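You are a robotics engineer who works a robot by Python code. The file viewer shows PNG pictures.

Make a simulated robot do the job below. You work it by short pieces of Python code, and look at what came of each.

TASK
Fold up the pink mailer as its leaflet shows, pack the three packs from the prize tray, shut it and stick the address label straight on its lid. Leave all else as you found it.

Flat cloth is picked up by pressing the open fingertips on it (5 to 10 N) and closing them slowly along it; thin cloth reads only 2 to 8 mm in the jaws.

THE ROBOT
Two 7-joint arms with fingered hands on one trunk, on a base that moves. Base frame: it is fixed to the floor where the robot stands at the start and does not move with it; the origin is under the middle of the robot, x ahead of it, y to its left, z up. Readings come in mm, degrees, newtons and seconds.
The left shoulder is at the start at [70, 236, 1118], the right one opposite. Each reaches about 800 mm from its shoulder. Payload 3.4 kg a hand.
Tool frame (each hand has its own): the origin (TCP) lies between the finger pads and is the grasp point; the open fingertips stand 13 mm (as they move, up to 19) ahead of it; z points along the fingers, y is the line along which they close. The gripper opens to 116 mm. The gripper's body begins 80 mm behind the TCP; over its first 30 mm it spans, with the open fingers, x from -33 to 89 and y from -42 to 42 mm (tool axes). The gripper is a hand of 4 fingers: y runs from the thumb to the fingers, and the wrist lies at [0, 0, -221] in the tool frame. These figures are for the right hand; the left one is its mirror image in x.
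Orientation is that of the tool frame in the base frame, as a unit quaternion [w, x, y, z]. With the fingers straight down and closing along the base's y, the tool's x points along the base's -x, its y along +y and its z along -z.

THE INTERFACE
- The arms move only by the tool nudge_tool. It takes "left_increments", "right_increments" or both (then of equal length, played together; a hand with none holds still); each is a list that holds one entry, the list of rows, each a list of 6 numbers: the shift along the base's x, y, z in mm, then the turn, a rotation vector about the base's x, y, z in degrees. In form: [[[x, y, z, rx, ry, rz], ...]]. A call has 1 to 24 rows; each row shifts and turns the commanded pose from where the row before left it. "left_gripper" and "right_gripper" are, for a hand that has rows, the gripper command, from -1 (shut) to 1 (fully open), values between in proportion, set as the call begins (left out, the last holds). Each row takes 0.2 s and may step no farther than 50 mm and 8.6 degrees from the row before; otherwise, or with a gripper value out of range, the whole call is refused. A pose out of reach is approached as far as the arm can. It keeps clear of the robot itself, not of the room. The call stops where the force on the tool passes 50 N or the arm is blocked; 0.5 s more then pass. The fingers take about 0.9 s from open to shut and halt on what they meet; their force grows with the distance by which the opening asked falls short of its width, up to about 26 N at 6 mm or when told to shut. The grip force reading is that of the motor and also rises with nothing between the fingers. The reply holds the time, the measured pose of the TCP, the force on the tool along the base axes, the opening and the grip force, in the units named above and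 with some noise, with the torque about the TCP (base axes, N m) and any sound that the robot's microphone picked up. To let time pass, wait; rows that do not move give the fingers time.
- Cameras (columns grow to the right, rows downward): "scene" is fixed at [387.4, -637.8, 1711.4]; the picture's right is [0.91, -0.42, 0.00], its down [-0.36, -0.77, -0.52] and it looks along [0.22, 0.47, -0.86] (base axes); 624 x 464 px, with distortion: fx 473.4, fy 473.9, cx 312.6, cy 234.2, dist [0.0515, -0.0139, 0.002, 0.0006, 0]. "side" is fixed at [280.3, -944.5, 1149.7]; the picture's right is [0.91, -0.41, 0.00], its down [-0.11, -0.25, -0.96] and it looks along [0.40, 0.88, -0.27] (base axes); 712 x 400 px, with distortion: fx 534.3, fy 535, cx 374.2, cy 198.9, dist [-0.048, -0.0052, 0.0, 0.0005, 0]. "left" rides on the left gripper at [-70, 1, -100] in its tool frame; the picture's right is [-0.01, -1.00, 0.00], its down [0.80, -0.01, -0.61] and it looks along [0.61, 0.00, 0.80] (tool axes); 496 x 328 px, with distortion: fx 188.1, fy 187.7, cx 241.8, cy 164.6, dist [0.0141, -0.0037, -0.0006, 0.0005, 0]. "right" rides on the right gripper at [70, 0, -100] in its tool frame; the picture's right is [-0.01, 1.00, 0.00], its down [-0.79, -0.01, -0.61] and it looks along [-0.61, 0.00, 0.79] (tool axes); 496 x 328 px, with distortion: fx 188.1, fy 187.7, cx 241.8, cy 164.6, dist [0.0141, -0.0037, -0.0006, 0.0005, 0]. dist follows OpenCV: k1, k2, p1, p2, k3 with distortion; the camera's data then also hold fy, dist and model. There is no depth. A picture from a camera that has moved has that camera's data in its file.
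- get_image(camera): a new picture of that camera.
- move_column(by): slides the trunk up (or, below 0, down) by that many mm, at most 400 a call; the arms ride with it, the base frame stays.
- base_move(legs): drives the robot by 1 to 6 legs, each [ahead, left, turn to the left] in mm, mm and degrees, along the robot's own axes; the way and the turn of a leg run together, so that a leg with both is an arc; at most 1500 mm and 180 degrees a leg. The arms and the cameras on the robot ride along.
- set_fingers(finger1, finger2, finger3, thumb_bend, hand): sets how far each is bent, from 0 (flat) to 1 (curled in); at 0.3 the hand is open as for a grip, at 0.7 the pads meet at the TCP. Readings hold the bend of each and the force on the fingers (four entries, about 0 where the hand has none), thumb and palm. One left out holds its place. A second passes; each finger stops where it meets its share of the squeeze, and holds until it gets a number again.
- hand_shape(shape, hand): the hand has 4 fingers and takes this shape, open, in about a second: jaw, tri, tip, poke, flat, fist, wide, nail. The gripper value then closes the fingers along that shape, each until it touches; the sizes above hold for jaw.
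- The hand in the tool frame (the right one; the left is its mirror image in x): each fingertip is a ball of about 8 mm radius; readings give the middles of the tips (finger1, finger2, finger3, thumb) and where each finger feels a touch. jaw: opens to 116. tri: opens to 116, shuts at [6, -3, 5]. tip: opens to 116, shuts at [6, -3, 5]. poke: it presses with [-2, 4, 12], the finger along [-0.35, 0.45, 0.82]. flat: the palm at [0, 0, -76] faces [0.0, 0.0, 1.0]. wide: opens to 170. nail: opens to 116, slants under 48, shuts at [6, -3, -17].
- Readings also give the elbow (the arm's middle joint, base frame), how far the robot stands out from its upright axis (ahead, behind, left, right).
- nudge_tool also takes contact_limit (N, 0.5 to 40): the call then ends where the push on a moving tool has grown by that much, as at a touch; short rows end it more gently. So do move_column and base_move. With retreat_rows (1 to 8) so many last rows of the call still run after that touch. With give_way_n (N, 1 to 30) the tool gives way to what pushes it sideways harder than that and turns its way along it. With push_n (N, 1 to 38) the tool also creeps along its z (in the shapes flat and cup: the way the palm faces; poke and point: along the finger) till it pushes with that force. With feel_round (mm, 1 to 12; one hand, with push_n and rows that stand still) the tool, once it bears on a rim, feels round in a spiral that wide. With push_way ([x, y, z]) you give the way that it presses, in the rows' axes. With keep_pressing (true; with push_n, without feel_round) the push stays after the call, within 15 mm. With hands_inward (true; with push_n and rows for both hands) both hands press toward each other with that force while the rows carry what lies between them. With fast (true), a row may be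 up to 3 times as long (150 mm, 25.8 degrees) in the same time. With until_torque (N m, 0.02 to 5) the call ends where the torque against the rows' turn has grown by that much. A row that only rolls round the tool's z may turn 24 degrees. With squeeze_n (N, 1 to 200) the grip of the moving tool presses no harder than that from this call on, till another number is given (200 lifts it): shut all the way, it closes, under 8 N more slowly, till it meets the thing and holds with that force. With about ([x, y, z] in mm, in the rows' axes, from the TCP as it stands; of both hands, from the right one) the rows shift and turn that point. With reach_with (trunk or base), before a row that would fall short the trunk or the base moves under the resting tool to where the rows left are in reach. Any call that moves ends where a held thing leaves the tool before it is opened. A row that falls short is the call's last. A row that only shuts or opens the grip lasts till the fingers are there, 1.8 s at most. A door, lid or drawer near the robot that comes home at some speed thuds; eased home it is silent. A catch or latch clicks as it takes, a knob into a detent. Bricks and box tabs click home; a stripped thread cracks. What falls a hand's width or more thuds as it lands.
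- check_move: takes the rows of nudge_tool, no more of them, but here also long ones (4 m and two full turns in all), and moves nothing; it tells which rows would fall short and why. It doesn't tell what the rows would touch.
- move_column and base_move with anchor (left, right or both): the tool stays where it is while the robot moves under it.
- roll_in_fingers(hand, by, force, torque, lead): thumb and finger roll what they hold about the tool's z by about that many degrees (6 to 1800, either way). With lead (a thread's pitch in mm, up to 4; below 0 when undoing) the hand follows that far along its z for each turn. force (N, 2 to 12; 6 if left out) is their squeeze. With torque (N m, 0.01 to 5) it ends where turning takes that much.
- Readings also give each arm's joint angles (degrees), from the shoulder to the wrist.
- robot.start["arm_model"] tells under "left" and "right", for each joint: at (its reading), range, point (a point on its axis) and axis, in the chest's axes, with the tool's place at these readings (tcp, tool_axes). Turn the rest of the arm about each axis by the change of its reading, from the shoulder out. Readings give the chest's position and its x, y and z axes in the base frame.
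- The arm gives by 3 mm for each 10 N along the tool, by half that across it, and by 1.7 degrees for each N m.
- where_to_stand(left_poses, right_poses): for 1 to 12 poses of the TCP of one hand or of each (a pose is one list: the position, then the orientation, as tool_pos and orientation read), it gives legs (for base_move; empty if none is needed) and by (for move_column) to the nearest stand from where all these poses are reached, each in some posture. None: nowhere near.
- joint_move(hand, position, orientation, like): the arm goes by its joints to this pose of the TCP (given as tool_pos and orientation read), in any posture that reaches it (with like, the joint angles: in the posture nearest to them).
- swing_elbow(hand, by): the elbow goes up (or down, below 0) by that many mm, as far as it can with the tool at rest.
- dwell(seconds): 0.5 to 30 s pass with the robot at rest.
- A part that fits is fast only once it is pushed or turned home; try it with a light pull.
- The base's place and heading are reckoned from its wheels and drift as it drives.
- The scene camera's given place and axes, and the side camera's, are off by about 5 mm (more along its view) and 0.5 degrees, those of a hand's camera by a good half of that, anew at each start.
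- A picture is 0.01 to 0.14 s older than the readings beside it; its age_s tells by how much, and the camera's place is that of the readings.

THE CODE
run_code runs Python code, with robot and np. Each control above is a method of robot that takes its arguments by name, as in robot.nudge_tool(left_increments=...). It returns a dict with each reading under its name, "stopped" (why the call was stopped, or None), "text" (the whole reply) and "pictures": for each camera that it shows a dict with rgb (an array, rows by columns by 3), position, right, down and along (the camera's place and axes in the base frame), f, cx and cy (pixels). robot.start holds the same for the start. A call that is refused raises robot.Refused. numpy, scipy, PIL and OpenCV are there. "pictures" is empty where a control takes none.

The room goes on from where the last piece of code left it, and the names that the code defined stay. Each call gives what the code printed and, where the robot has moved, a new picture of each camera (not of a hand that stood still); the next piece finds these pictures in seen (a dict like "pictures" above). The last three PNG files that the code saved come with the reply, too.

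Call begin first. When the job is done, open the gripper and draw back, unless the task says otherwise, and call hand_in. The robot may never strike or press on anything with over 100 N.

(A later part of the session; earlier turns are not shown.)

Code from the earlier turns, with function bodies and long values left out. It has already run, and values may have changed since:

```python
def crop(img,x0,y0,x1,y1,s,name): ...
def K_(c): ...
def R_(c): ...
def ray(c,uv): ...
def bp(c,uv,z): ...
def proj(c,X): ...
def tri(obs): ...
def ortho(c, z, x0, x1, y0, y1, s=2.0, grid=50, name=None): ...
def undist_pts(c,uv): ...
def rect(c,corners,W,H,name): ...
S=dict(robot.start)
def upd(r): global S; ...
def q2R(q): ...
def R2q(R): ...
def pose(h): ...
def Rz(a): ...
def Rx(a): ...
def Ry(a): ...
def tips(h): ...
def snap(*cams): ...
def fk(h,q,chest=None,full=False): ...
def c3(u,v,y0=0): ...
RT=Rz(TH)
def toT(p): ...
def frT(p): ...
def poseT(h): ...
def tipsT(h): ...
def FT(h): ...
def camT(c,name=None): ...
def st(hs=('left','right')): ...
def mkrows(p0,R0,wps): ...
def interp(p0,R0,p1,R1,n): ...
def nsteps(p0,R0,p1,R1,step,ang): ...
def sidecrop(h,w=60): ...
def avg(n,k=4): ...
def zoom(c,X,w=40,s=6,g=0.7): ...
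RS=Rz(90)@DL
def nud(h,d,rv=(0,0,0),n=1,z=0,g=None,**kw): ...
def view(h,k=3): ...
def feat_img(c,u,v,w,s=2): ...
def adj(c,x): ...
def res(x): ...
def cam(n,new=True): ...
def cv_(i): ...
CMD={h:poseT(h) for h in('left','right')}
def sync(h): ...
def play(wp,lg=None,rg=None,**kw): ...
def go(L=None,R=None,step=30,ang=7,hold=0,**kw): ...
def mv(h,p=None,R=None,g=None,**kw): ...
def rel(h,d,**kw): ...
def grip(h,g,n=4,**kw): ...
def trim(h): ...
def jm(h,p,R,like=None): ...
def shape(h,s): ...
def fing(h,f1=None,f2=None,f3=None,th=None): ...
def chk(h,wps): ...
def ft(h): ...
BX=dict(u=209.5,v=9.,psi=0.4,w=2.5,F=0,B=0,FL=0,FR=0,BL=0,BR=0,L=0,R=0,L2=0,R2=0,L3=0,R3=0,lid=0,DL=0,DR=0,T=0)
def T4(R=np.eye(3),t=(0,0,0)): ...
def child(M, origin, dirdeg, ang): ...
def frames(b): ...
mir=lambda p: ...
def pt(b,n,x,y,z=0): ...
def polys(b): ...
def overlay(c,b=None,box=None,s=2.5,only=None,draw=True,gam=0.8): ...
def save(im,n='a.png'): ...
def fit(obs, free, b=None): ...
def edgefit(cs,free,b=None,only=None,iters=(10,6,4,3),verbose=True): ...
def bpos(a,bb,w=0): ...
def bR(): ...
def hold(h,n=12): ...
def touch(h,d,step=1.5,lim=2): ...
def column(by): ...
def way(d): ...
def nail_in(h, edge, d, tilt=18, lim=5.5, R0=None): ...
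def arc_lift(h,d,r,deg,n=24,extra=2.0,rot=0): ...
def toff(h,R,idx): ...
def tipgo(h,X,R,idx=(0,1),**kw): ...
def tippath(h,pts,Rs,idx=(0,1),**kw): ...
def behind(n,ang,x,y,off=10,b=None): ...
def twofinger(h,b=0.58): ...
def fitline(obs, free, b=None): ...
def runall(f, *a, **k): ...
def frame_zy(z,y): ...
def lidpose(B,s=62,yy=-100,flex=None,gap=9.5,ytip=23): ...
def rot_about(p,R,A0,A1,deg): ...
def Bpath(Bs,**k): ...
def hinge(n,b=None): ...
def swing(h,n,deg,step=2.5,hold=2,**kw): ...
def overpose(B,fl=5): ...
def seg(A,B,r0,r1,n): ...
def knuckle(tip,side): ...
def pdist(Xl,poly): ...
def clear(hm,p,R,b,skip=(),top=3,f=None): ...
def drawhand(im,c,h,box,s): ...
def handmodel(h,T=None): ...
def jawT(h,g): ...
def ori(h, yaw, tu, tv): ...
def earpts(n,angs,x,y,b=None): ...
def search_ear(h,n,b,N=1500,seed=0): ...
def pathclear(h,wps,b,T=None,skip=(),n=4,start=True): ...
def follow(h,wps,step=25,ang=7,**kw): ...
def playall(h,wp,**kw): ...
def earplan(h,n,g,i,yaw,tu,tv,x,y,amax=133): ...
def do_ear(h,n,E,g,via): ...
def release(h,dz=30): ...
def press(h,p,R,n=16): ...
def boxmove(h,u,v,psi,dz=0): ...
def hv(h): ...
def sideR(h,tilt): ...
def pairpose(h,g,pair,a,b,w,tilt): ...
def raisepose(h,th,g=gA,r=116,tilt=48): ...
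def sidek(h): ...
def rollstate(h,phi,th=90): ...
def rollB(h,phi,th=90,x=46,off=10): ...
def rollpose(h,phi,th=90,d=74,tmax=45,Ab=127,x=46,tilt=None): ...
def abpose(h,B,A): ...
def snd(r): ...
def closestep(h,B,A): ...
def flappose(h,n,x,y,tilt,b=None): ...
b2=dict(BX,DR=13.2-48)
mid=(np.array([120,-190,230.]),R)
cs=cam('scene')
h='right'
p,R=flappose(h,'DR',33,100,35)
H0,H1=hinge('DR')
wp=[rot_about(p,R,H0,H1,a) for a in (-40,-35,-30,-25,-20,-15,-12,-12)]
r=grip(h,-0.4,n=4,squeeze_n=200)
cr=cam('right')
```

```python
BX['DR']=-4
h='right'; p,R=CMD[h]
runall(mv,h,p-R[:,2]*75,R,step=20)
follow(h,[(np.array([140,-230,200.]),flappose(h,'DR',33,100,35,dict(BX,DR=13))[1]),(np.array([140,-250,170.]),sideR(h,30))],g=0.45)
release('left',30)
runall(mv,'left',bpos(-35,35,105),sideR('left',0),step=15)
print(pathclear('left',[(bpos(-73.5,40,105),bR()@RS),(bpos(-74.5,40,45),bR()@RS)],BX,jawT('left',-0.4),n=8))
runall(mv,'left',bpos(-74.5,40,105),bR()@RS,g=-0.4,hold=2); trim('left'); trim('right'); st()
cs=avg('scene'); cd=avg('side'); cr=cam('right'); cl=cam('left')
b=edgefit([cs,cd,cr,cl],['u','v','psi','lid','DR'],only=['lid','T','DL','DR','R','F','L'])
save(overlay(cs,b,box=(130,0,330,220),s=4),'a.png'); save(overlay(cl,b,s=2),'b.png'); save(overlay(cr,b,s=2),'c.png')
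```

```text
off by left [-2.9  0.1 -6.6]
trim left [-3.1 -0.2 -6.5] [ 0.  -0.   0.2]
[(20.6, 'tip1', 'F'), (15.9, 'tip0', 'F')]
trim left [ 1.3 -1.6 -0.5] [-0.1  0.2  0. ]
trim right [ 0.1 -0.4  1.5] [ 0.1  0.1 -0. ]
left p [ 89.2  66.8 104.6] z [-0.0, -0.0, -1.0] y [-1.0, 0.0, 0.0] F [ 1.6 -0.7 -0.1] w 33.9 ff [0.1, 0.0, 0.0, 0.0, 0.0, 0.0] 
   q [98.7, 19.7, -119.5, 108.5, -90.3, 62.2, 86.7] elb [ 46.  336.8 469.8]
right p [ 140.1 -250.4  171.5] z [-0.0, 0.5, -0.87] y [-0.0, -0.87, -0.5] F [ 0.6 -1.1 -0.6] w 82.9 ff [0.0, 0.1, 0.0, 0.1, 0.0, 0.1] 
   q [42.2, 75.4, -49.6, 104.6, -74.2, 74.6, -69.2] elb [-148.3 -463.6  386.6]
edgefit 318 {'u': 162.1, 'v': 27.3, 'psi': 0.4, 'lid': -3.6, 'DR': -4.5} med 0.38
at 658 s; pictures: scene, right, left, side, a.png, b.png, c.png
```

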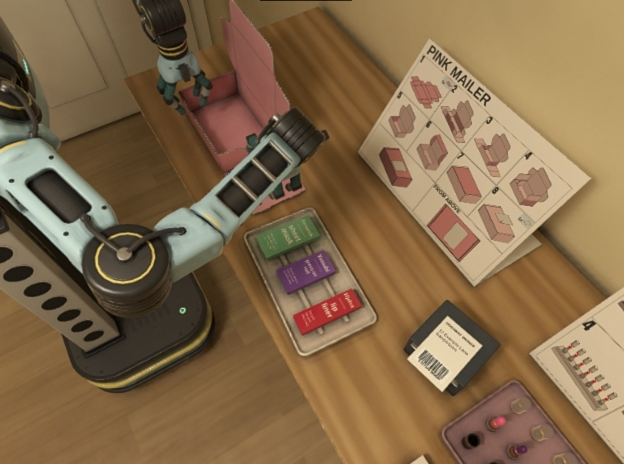

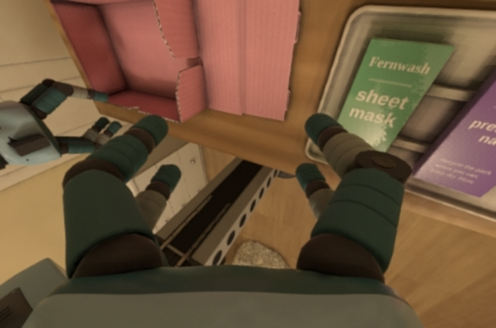

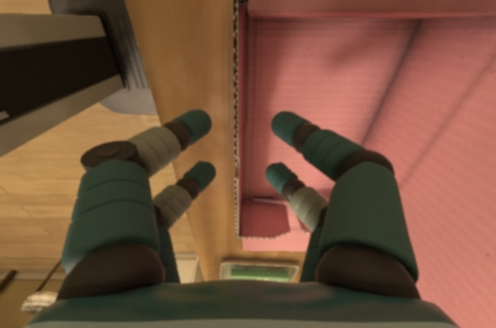

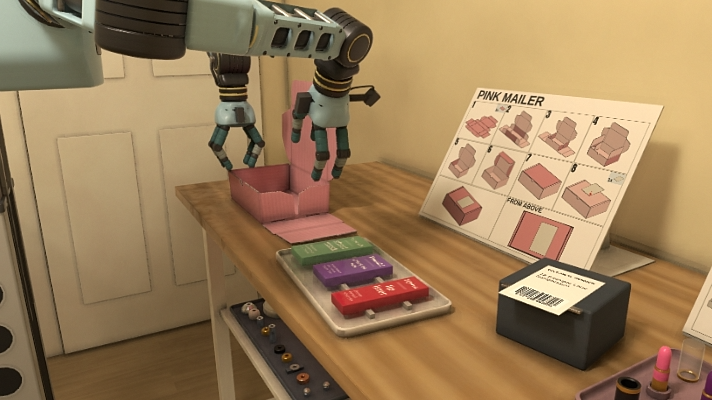

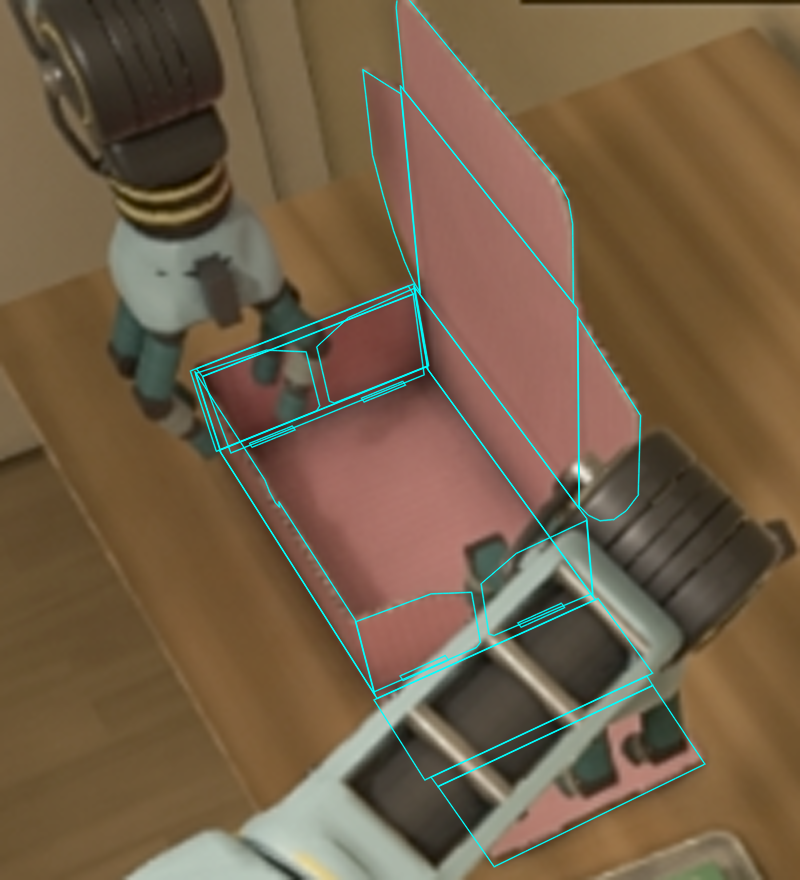

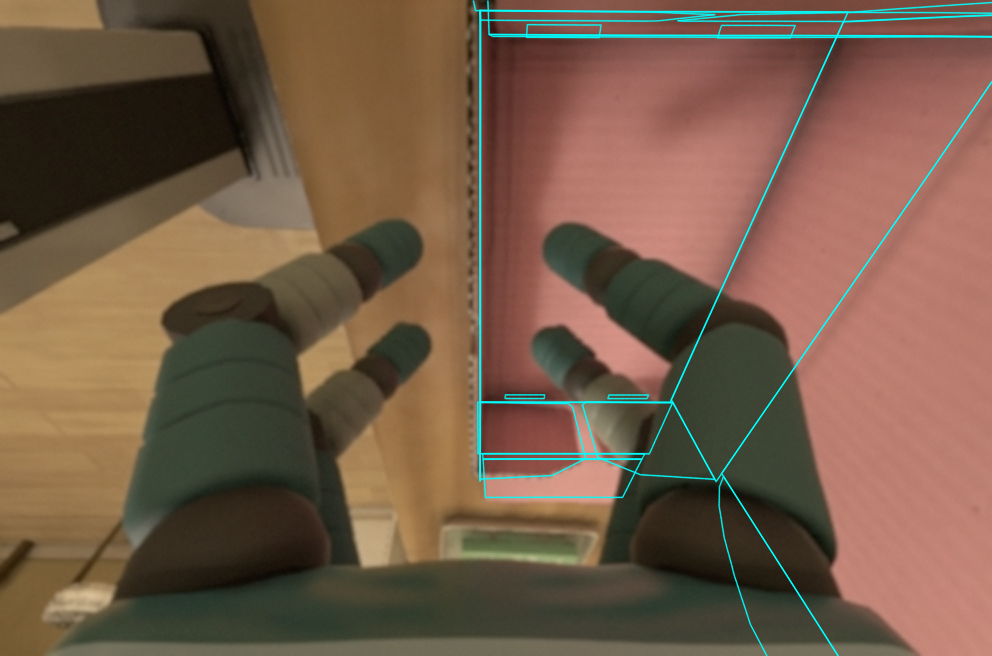

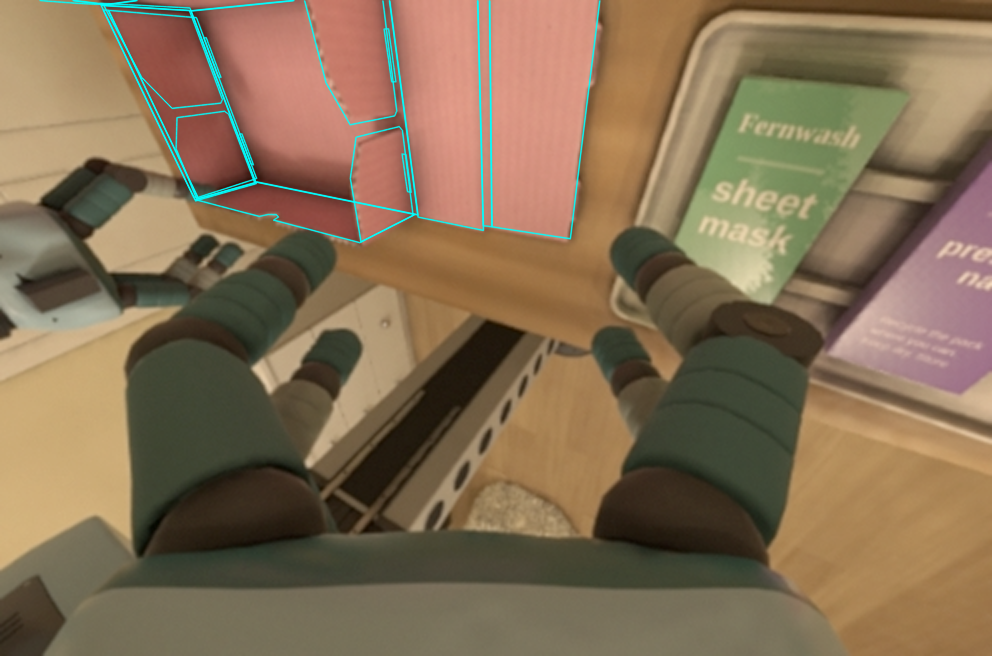

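```python
BX.update(u=162.1,v=27.6,psi=0.3,lid=-3.6,DR=-4.5)
h='left'
mv(h,bpos(-74.7,40,45),bR()@RS,step=12,hold=1); grip(h,-1,n=4,squeeze_n=16); ft(h)
p,R=boxmove(h,162,52,0); runall(mv,h,p,R,step=6,hold=1); ft(h); BX.update(u=162,v=52,psi=0)
Pflat=CMD[h]; E0,E1=bpos(0,117,0),bpos(-10,117,0)
wp=[rot_about(*Pflat,E0,E1,a) for a in np.linspace(1.5,10.5,7)]; print(wp[-1][0])
r=playall(h,wp+[wp[-1]]*2); ft(h)
hr='right'; T=jawT(hr,0.45)
w1=pairpose(hr,0.45,'A',-15,285,85,48); w2=pairpose(hr,0.45,'A',-15,278,42,48); w3=pairpose(hr,0.45,'A',-15,230,38,48)
print(chk(hr,[w1,w2,w3]+[raisepose(hr,t) for t in (30,60,92)]))
print([clear(handmodel(hr,T),*w,BX,top=2) for w in (w1,w2,w3)])
cr=cam('right'); save(overlay(cr,s=2),'a.png'); cd=cam('side'); save(overlay(cd,box=(190,60,390,260),s=4,draw=False),'b.png')
```

```text
left p [87.2 70.2 45.7] F [-0.2 -0.3  0. ] ff [15.0, 14.8, 13.6, 0.1, 16.1, 0.1] tips [[80.7, 89.6, 41.5], [80.5, 50.8, 40.8], [93.5, 50.7, 41.6], [94.0, 87.6, 41.4]]
left p [87.7 94.4 46. ] F [-0.5 -0.2  0.7] ff [14.8, 14.7, 13.7, 0.0, 15.7, 0.0] tips [[81.4, 114.0, 41.8], [80.6, 75.2, 41.5], [93.7, 74.9, 41.9], [94.6, 111.8, 41.7]]
[ 87.3 101.5  58.3]
left p [ 87.4 104.3  57.8] F [ 0.4  0.4 -0.7] ff [15.3, 14.2, 13.8, 0.0, 15.9, 0.0] tips [[81.1, 122.7, 50.1], [80.3, 84.6, 56.9], [93.6, 85.6, 57.5], [94.4, 120.6, 50.4]]
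every row is in reach
right fingertips at the last pose, as now bent (base frame): [[566.0, 107.0, 919.0], [528.0, 104.0, 919.0], [521.0, 170.0, 994.0], [559.0, 174.0, 993.0]]
[[(52.4, 'tip0', 'tray'), (77.0, 'tip0', 'table')], [(18.2, 'dist0', 'tray'), (34.0, 'tip0', 'table')], [(27.5, 'tip0', 'R3'), (30.0, 'tip0', 'table')]]
at 665 s; pictures: scene, left, side, a.png, b.png
```

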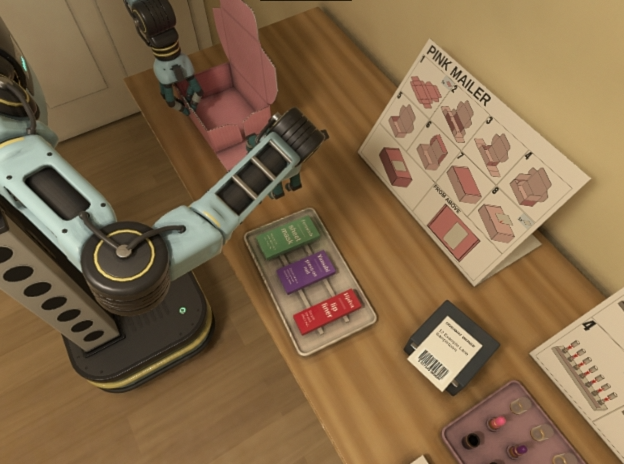

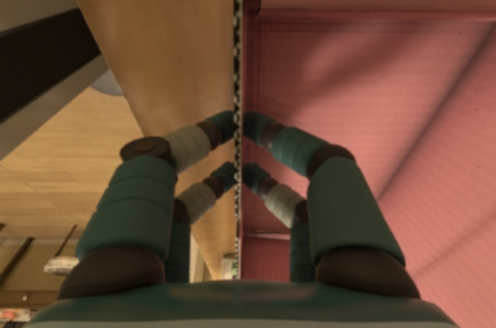

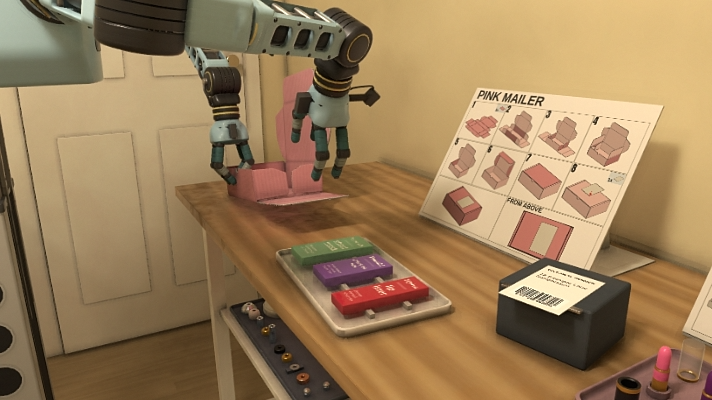

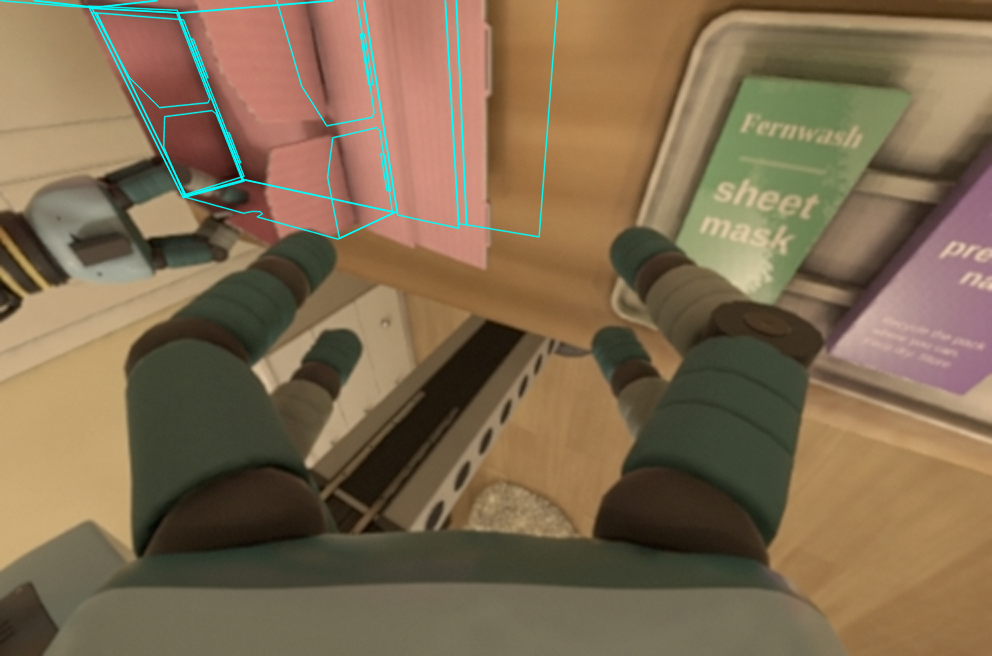

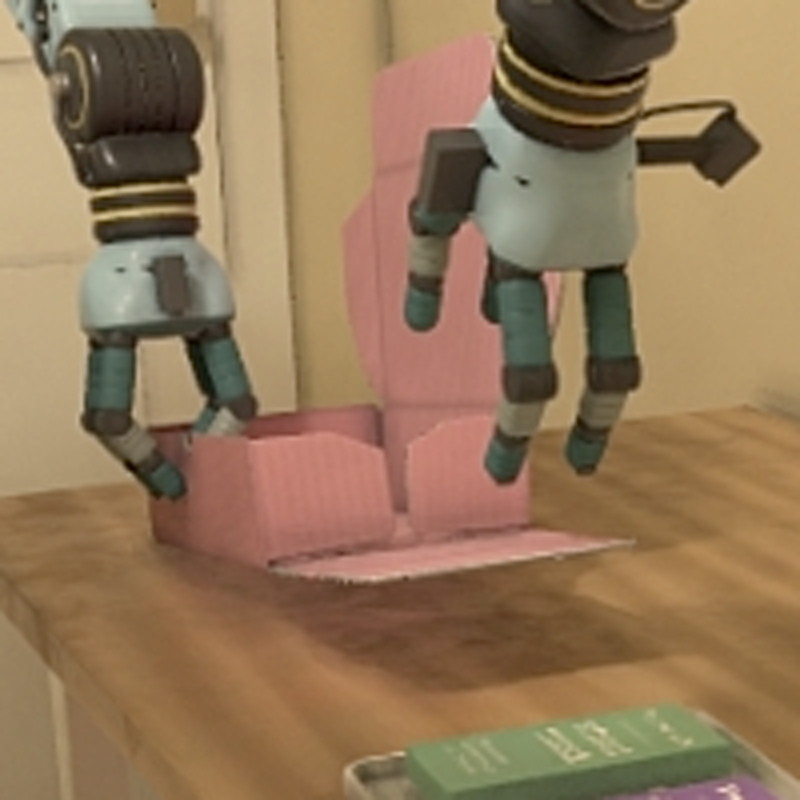

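```python
hr='right'
follow(hr,[w1,w2],step=15); runall(mv,hr,*w3,step=10,hold=1); ft(hr)
cr=cam('right'); save(overlay(cr,s=2,draw=False),'a.png')
h='left'
wp=[rot_about(*Pflat,E0,E1,a) for a in np.linspace(9,0,7)]
r=playall(h,wp+[wp[-1]]*2); ft(h); ft(hr)
grip(h,-0.4,n=4,squeeze_n=200)
runall(mv,h,bpos(-74.5,40,105),bR()@RS,step=15)
BX['R']=22
cl=cam('left'); cs=cam('scene'); cr=cam('right')
save(overlay(cl,s=2),'b.png'); save(overlay(cr,s=2),'c.png')
```

```text
right p [ 146.7 -146.4   77.2] F [-0.6  0.5  0.9] ff [0.1, 0.1, 0.0, 0.0, 0.0, 0.1] tips [[165.6, -175.7, 36.8], [127.7, -177.0, 37.7], [128.1, -110.0, 111.9], [165.1, -109.0, 111.1]]
left p [87.1 93.5 47.4] F [ 0.8  0.7 -0.1] ff [15.1, 15.8, 16.9, 0.0, 14.8, 0.0] tips [[80.6, 113.0, 43.1], [80.1, 74.2, 42.9], [92.9, 74.2, 44.1], [93.9, 110.9, 43.1]]
right p [ 146.7 -146.7   77. ] F [-0.5 -0.6 -0.9] ff [0.3, 0.6, 0.0, 0.0, 0.1, 0.1] tips [[165.6, -175.9, 36.5], [127.1, -177.6, 35.2], [128.1, -110.4, 111.8], [165.1, -109.4, 110.9]]
at 676 s; pictures: scene, right, left, side, a.png, b.png, c.png
```

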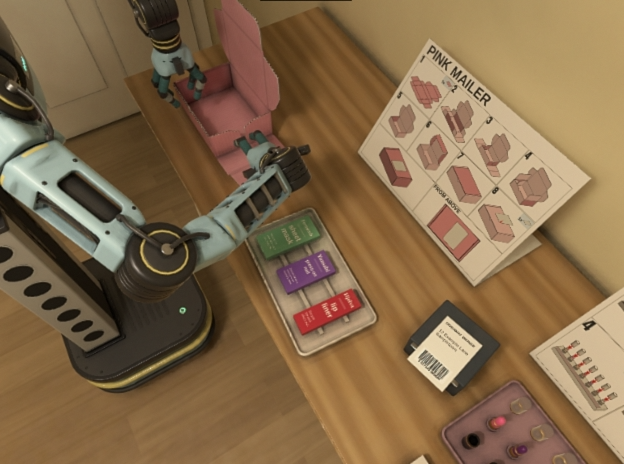

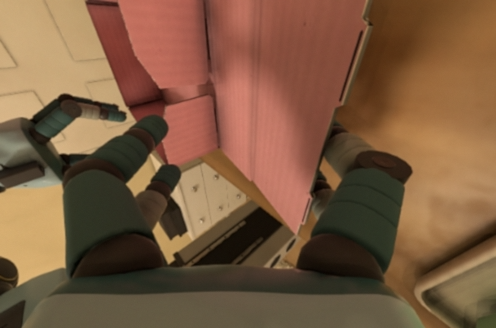

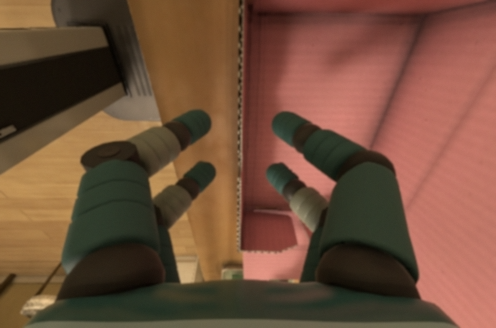

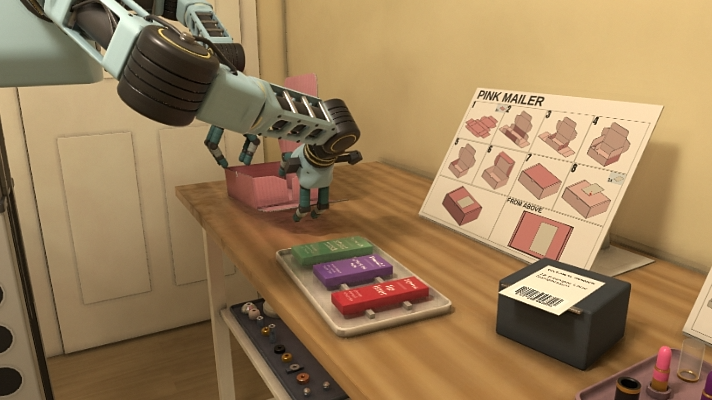

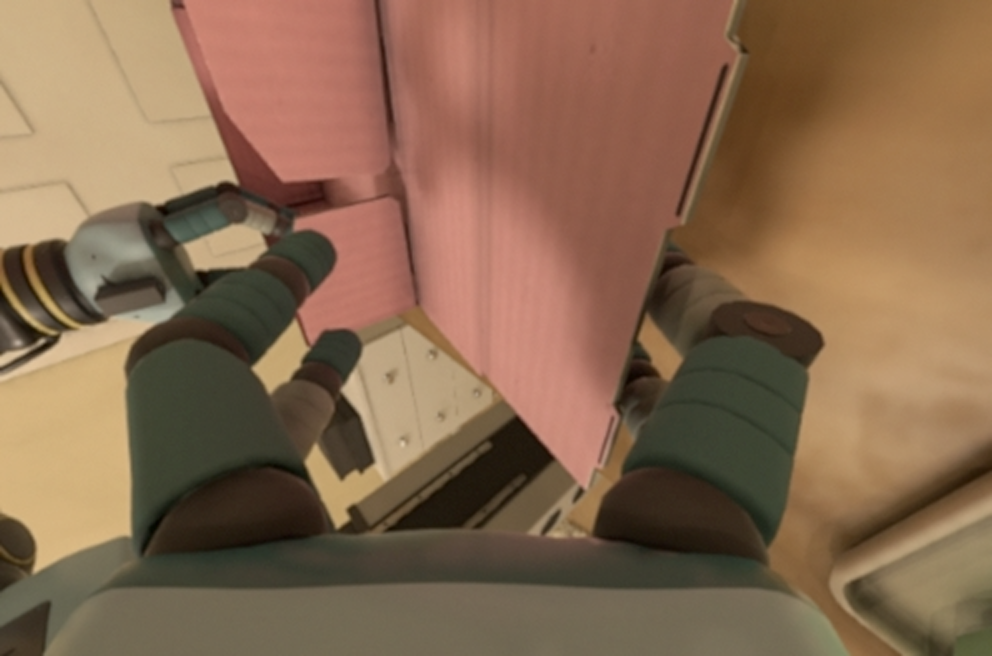

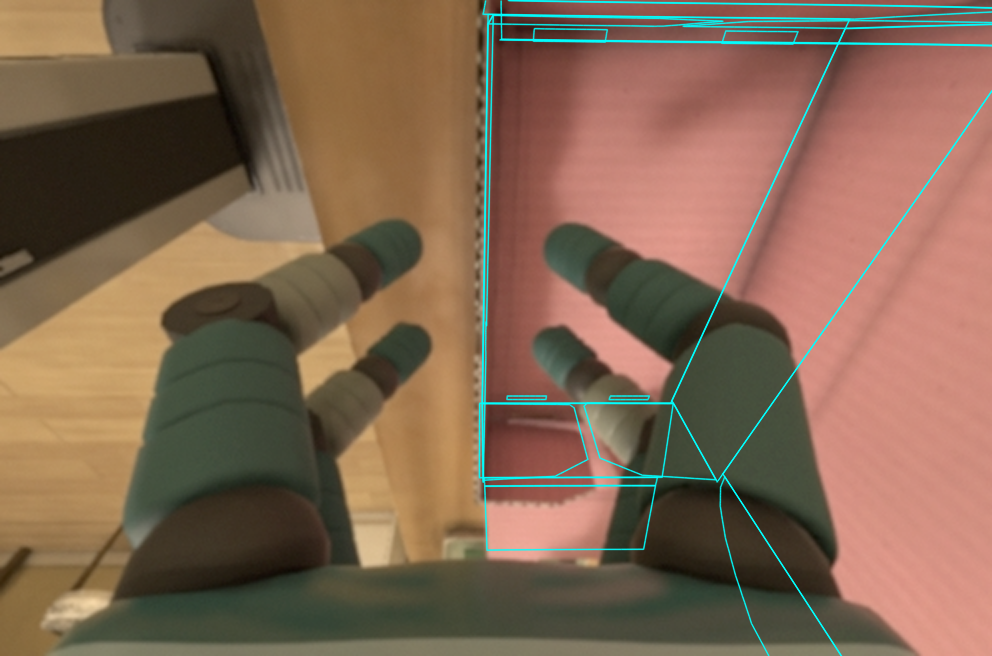

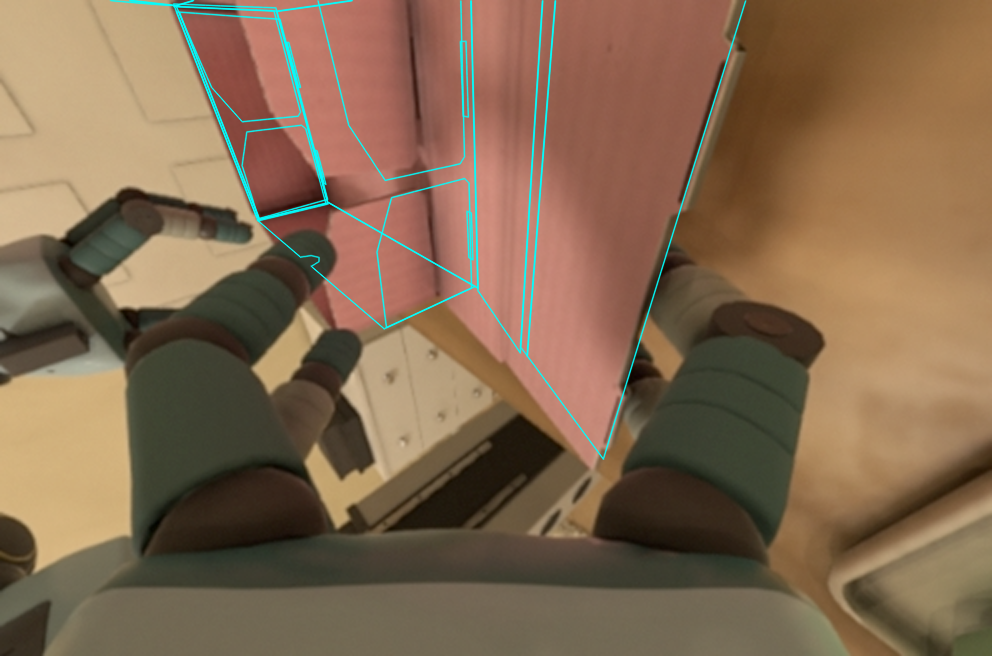

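```python
runall(mv,'left',bpos(-32,35,110),sideR('left',0),g=0,step=15)
mv('left',bpos(-26,35,70),sideR('left',0),step=12)
press('left',bpos(-26,35,18),sideR('left',0),20); ft('right')
cs=avg('scene'); cd=avg('side'); cr=cam('right'); cl=cam('left')
b=edgefit([cs,cd,cr],['u','v','psi','lid','R'],only=['lid','T','DL','DR','R','F','L','R3'])
save(overlay(cs,b,box=(130,0,330,220),s=4),'a.png'); save(overlay(cl,b,s=2),'b.png'); save(overlay(cr,b,s=2),'c.png')
```

```text
left p [135.6  88.8  15.3] F [-0.8  0.1 19.8] ff [1.0, 9.7, 3.4, 0.1, 6.3, 0.0] tips [[154.6, 125.6, 11.2], [116.2, 126.1, 10.9], [117.2, 52.0, 9.8], [153.3, 51.7, 10.9]]
right p [ 145.6 -147.9   76.8] F [-0.9 -0.  -1.2] ff [0.3, 0.2, 0.1, 0.0, 0.0, 0.0] tips [[164.6, -177.2, 36.5], [126.3, -178.5, 36.2], [126.8, -111.5, 111.5], [163.8, -110.5, 110.7]]
edgefit 289 {'u': 163.0, 'v': 55.7, 'psi': -0.2, 'lid': -4.0, 'R': 23.0} med 0.37
at 684 s; pictures: scene, left, side, a.png, b.png, c.png
```

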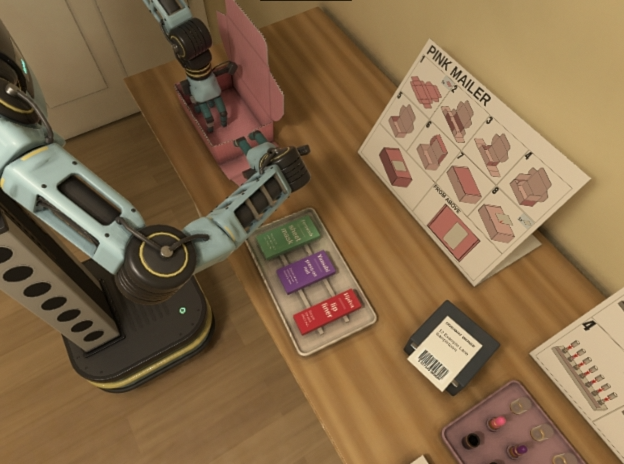

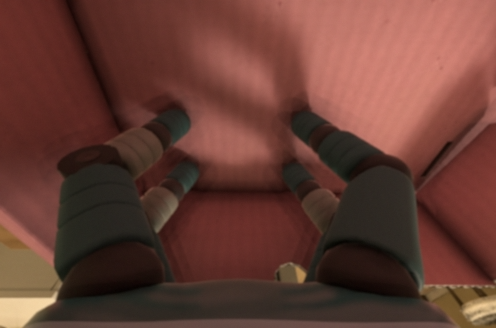

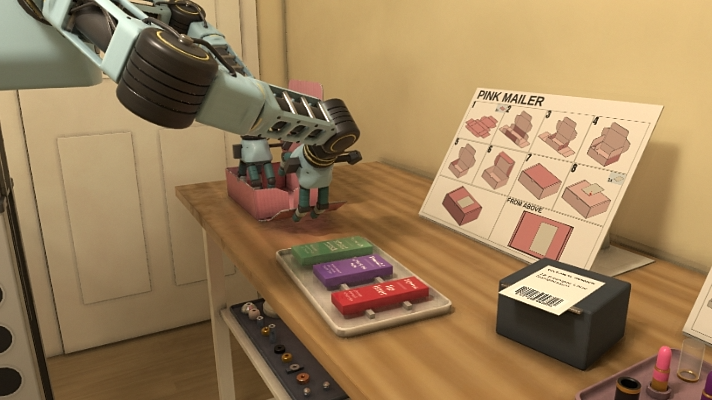

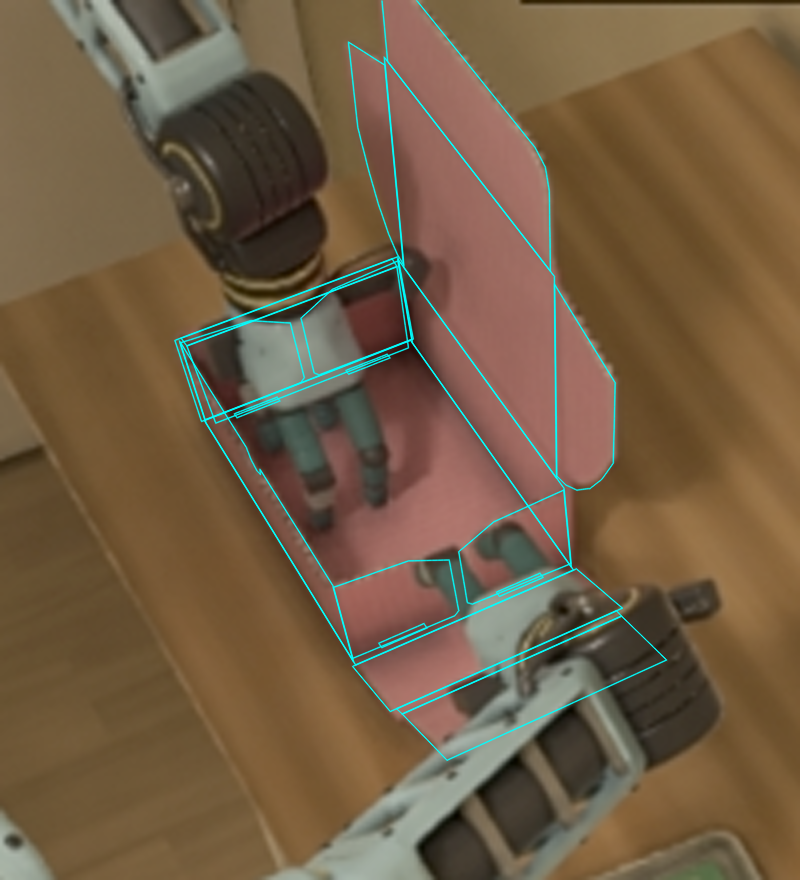

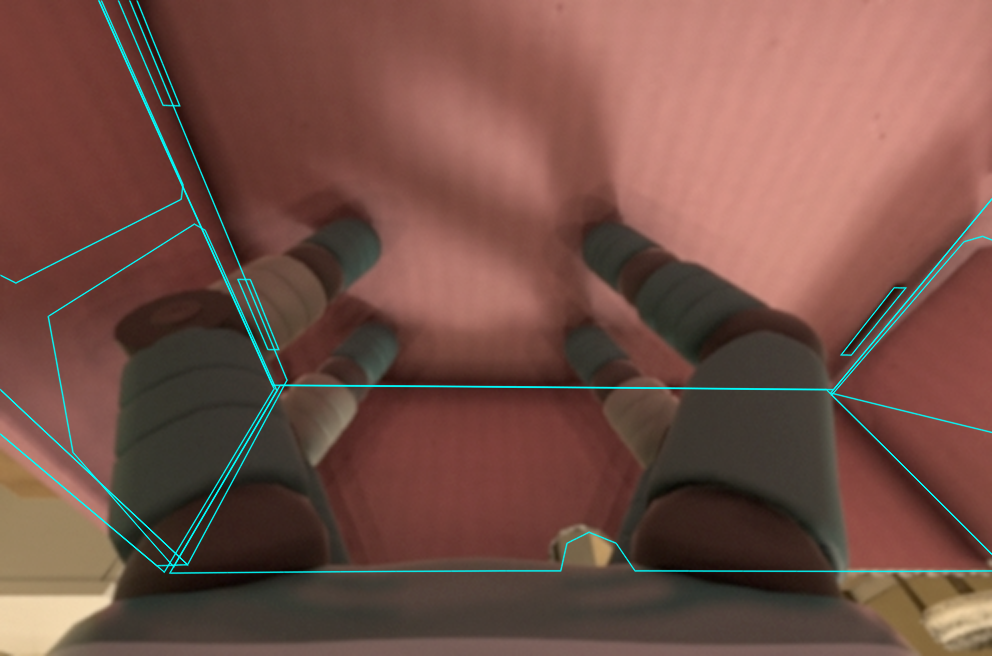

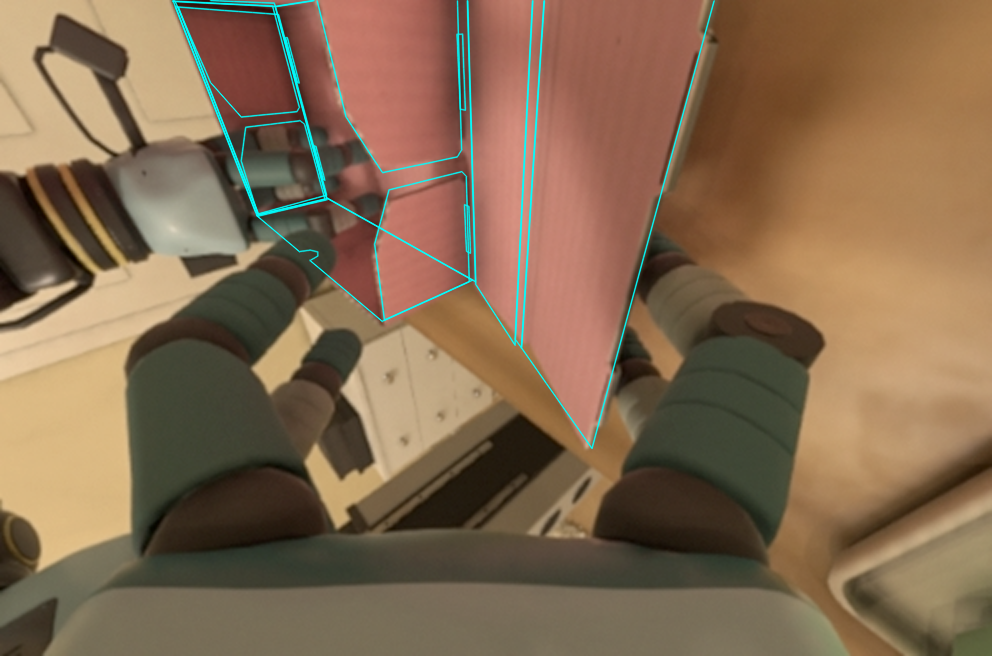

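```python
BX.update(u=162.8,v=55.5,psi=-0.2,lid=-4,R=23)
h='right'; trim(h)
for ts in ([22,27,32,37,42,47,52],[56,60,64,68,72],[76,80,84,88],[90,92]):
    r=playall(h,[raisepose(h,t) for t in ts]+[raisepose(h,ts[-1])]*2); print(ts[-1],r['stopped']); ft(h)
    if np.linalg.norm(FT(h))>5: break
BX['R']=ts[-1]
cr=cam('right'); cs=cam('scene'); cd=cam('side')
save(overlay(cs,box=(130,0,330,220),s=4),'a.png'); save(overlay(cd,box=(190,60,390,260),s=4),'b.png'); save(overlay(cr,s=2),'c.png')
```

```text
trim right [-1.3  0.3 -1.6] [-0.2  0.1  0.3]
52 None
right p [ 149.7 -109.2  130.9] F [-1.  -0.9 -0.4] ff [0.4, 0.8, 0.0, 0.0, 0.0, 0.0] tips [[169.2, -139.3, 92.1], [130.1, -139.5, 90.3], [131.4, -72.5, 165.6], [168.4, -71.9, 164.8]]
72 None
right p [149.5 -75.9 152.5] F [ 1.1 -1.  -0.4] ff [0.3, 0.7, 0.0, 0.0, 0.0, 0.0] tips [[168.0, -107.3, 111.5], [130.9, -106.0, 111.7], [131.2, -39.3, 187.2], [168.2, -38.7, 186.4]]
88 None
right p [148.5 -43.3 160.6] F [-0.  -1.1 -0.5] ff [0.1, 0.7, 0.0, 0.0, 0.0, 0.0] tips [[167.7, -74.5, 120.4], [129.3, -72.9, 120.4], [130.2, -6.7, 195.3], [167.2, -6.1, 194.5]]
92 None
right p [147.5 -34.5 160.6] F [ 0.7 -1.2  0. ] ff [0.2, 0.7, 0.0, 0.0, 0.0, 0.1] tips [[166.6, -65.7, 120.4], [128.2, -64.0, 120.4], [129.1, 2.1, 195.3], [166.1, 2.7, 194.5]]
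at 692 s; pictures: scene, right, side, a.png, b.png, c.png
```

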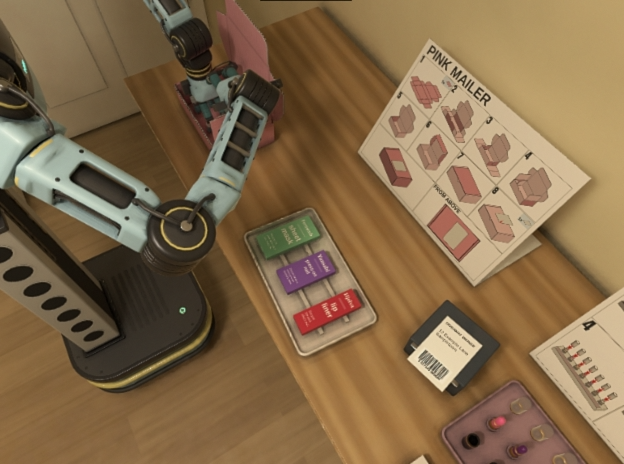

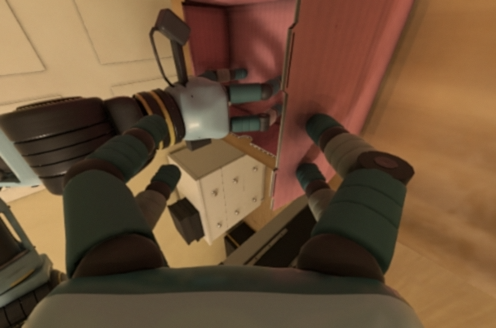

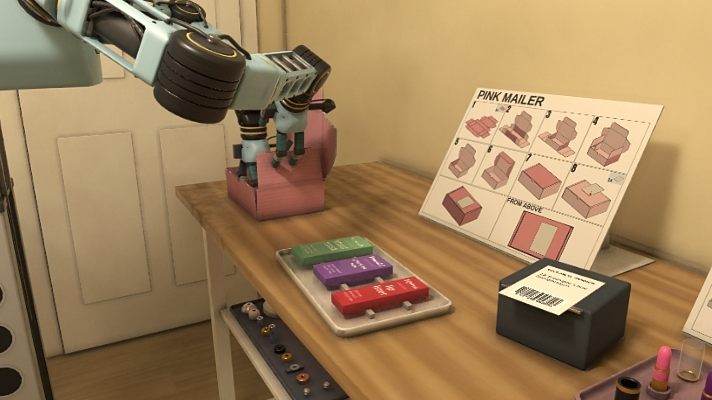

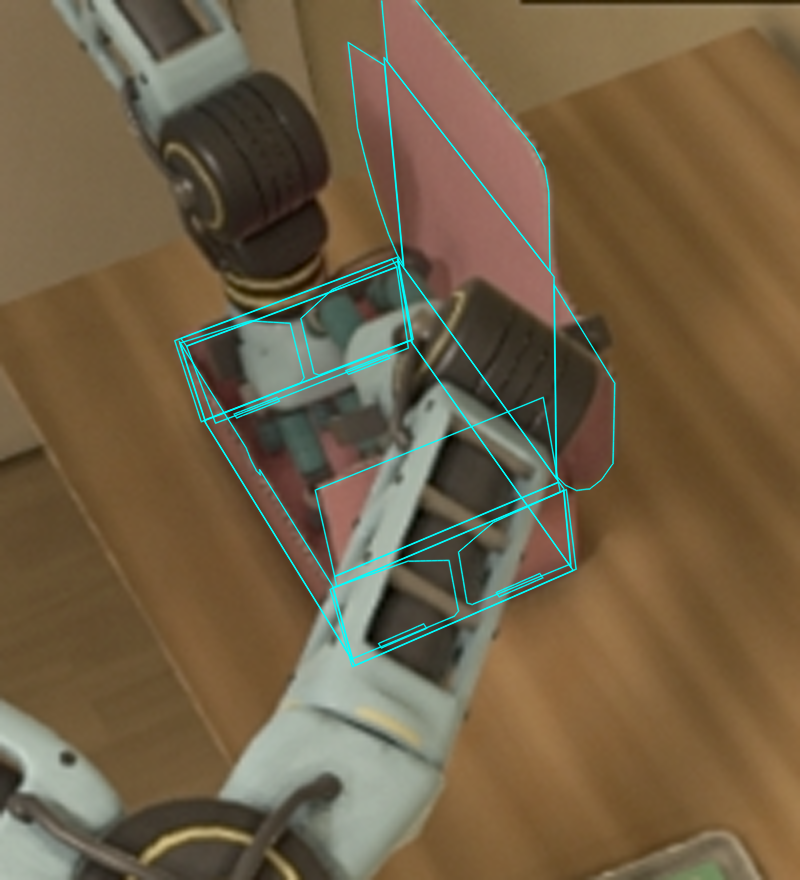

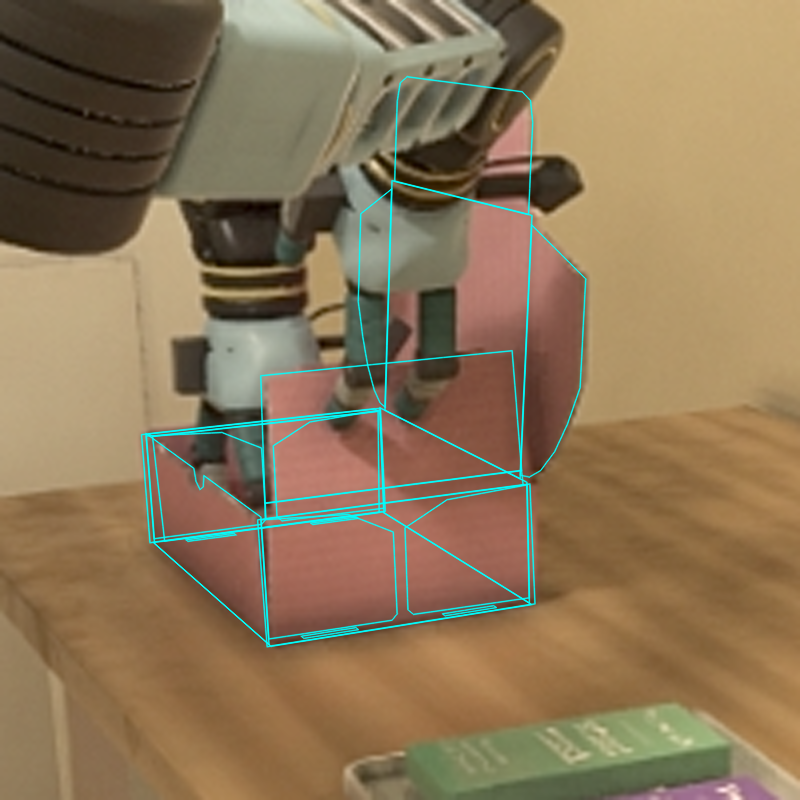

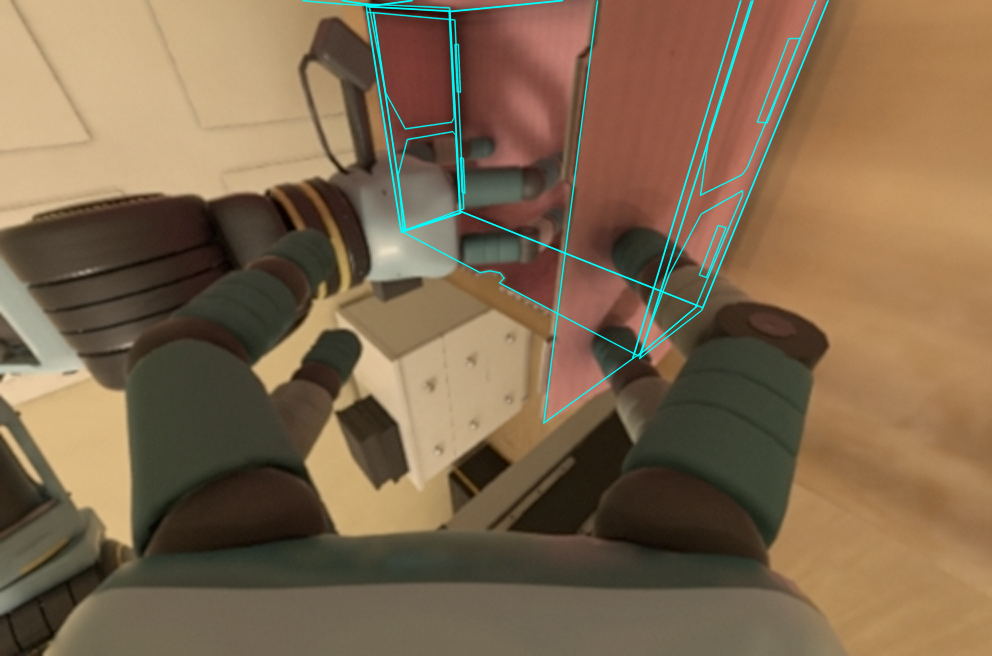

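```python
h='right'; AC=-19
r=playall(h,[raisepose(h,t) for t in np.arange(87,41,-5)]+[raisepose(h,42)]*2); ft(h); BX['R']=56
cr=cam('right'); save(overlay(cr,s=2),'a.png')
path=[pairpose(h,0,'B',AC,235,135,52),pairpose(h,0,'B',AC,224,102,52),rollpose(h,0,51,tilt=53)]
pc=pathclear(h,path,BX,jawT(h,0),start=False); print(pc)
print(chk(h,path+[rollpose(h,phi) for phi in range(0,116,23)]))
if min(x[0] for x in pc)>5:
    runall(mv,h,*pairpose(h,0.45,'B',AC,232,158,48),step=20)
    runall(mv,h,*path[0],g=0,step=12,hold=2)
    follow(h,path[1:],step=12); ft(h)
    wp=[rollpose(h,0,th,tilt=53-8*(th-51)/39) for th in np.linspace(54,90,10)]
    r=playall(h,wp+[wp[-1]]*2); print(r['stopped']); ft(h)
    for a0 in (5,25,45):
        wp=[rollpose(h,phi) for phi in range(a0,a0+16,5)]
        r=playall(h,wp+[wp[-1]]*2); print(a0+15,r['stopped']); ft(h)
        if r['stopped'] or np.linalg.norm(FT(h))>6: break
    BX.update(rollstate(h,a0+15))
    cr=cam('right'); cd=cam('side'); save(overlay(cr,s=2),'b.png'); save(overlay(cd,box=(190,60,390,260),s=4),'c.png')
```

```text
right p [ 146.7 -123.6  114.7] F [ 0.   1.1 -0.4] ff [0.1, 0.0, 0.0, 0.0, 0.1, 0.0] tips [[165.9, -154.7, 74.5], [127.2, -154.7, 75.0], [128.3, -87.1, 149.5], [165.3, -86.4, 148.7]]
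[(34.8, 'tip2', 'R3'), (15.6, 'dist0', 'tray'), (9.2, 'dist2', 'R3')]
every row is in reach
right fingertips at the last pose, as now bent (base frame): [[565.0, 93.0, 823.0], [527.0, 90.0, 823.0], [519.0, 177.0, 871.0], [557.0, 181.0, 870.0]]
right p [ 144.4 -168.7   66.3] F [-0.3  0.3  0.4] ff [0.0, 0.0, 0.0, 0.1, 0.0, 0.1] tips [[163.2, -187.8, 33.7], [125.2, -188.1, 34.2], [125.9, -143.8, 93.2], [163.2, -142.9, 92.9]]
None
right p [144.6 -99.  103.2] F [-0.2 -1.2 -0.5] ff [0.1, 0.0, 0.6, 0.0, 0.0, 0.0] tips [[163.5, -122.3, 73.6], [125.5, -122.4, 73.9], [126.0, -70.6, 126.4], [163.3, -69.9, 126.2]]
20 None
right p [144.1 -80.6 104.1] F [ 0.2 -1.2  0.1] ff [0.0, 0.0, 1.5, 0.1, 0.0, 0.0] tips [[163.1, -103.9, 74.5], [125.1, -104.1, 74.8], [125.2, -50.8, 126.8], [162.7, -51.5, 127.9]]
40 None
right p [144.7 -63.9  97.4] F [-1.2 -3.4  0.6] ff [0.1, 0.0, 2.1, 0.0, 0.0, 0.0] tips [[163.6, -87.3, 67.8], [125.6, -87.5, 68.3], [125.6, -33.5, 120.4], [163.3, -34.6, 121.0]]
60 None
right p [143.3 -48.9  86.7] F [-1.1 -1.9  1.2] ff [0.0, 0.0, 2.1, 0.0, 0.0, 0.1] tips [[162.1, -72.2, 57.1], [124.1, -72.5, 57.6], [124.0, -19.0, 109.2], [161.8, -19.6, 110.3]]
at 709 s; pictures: scene, right, left, side, a.png, b.png, c.png
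```

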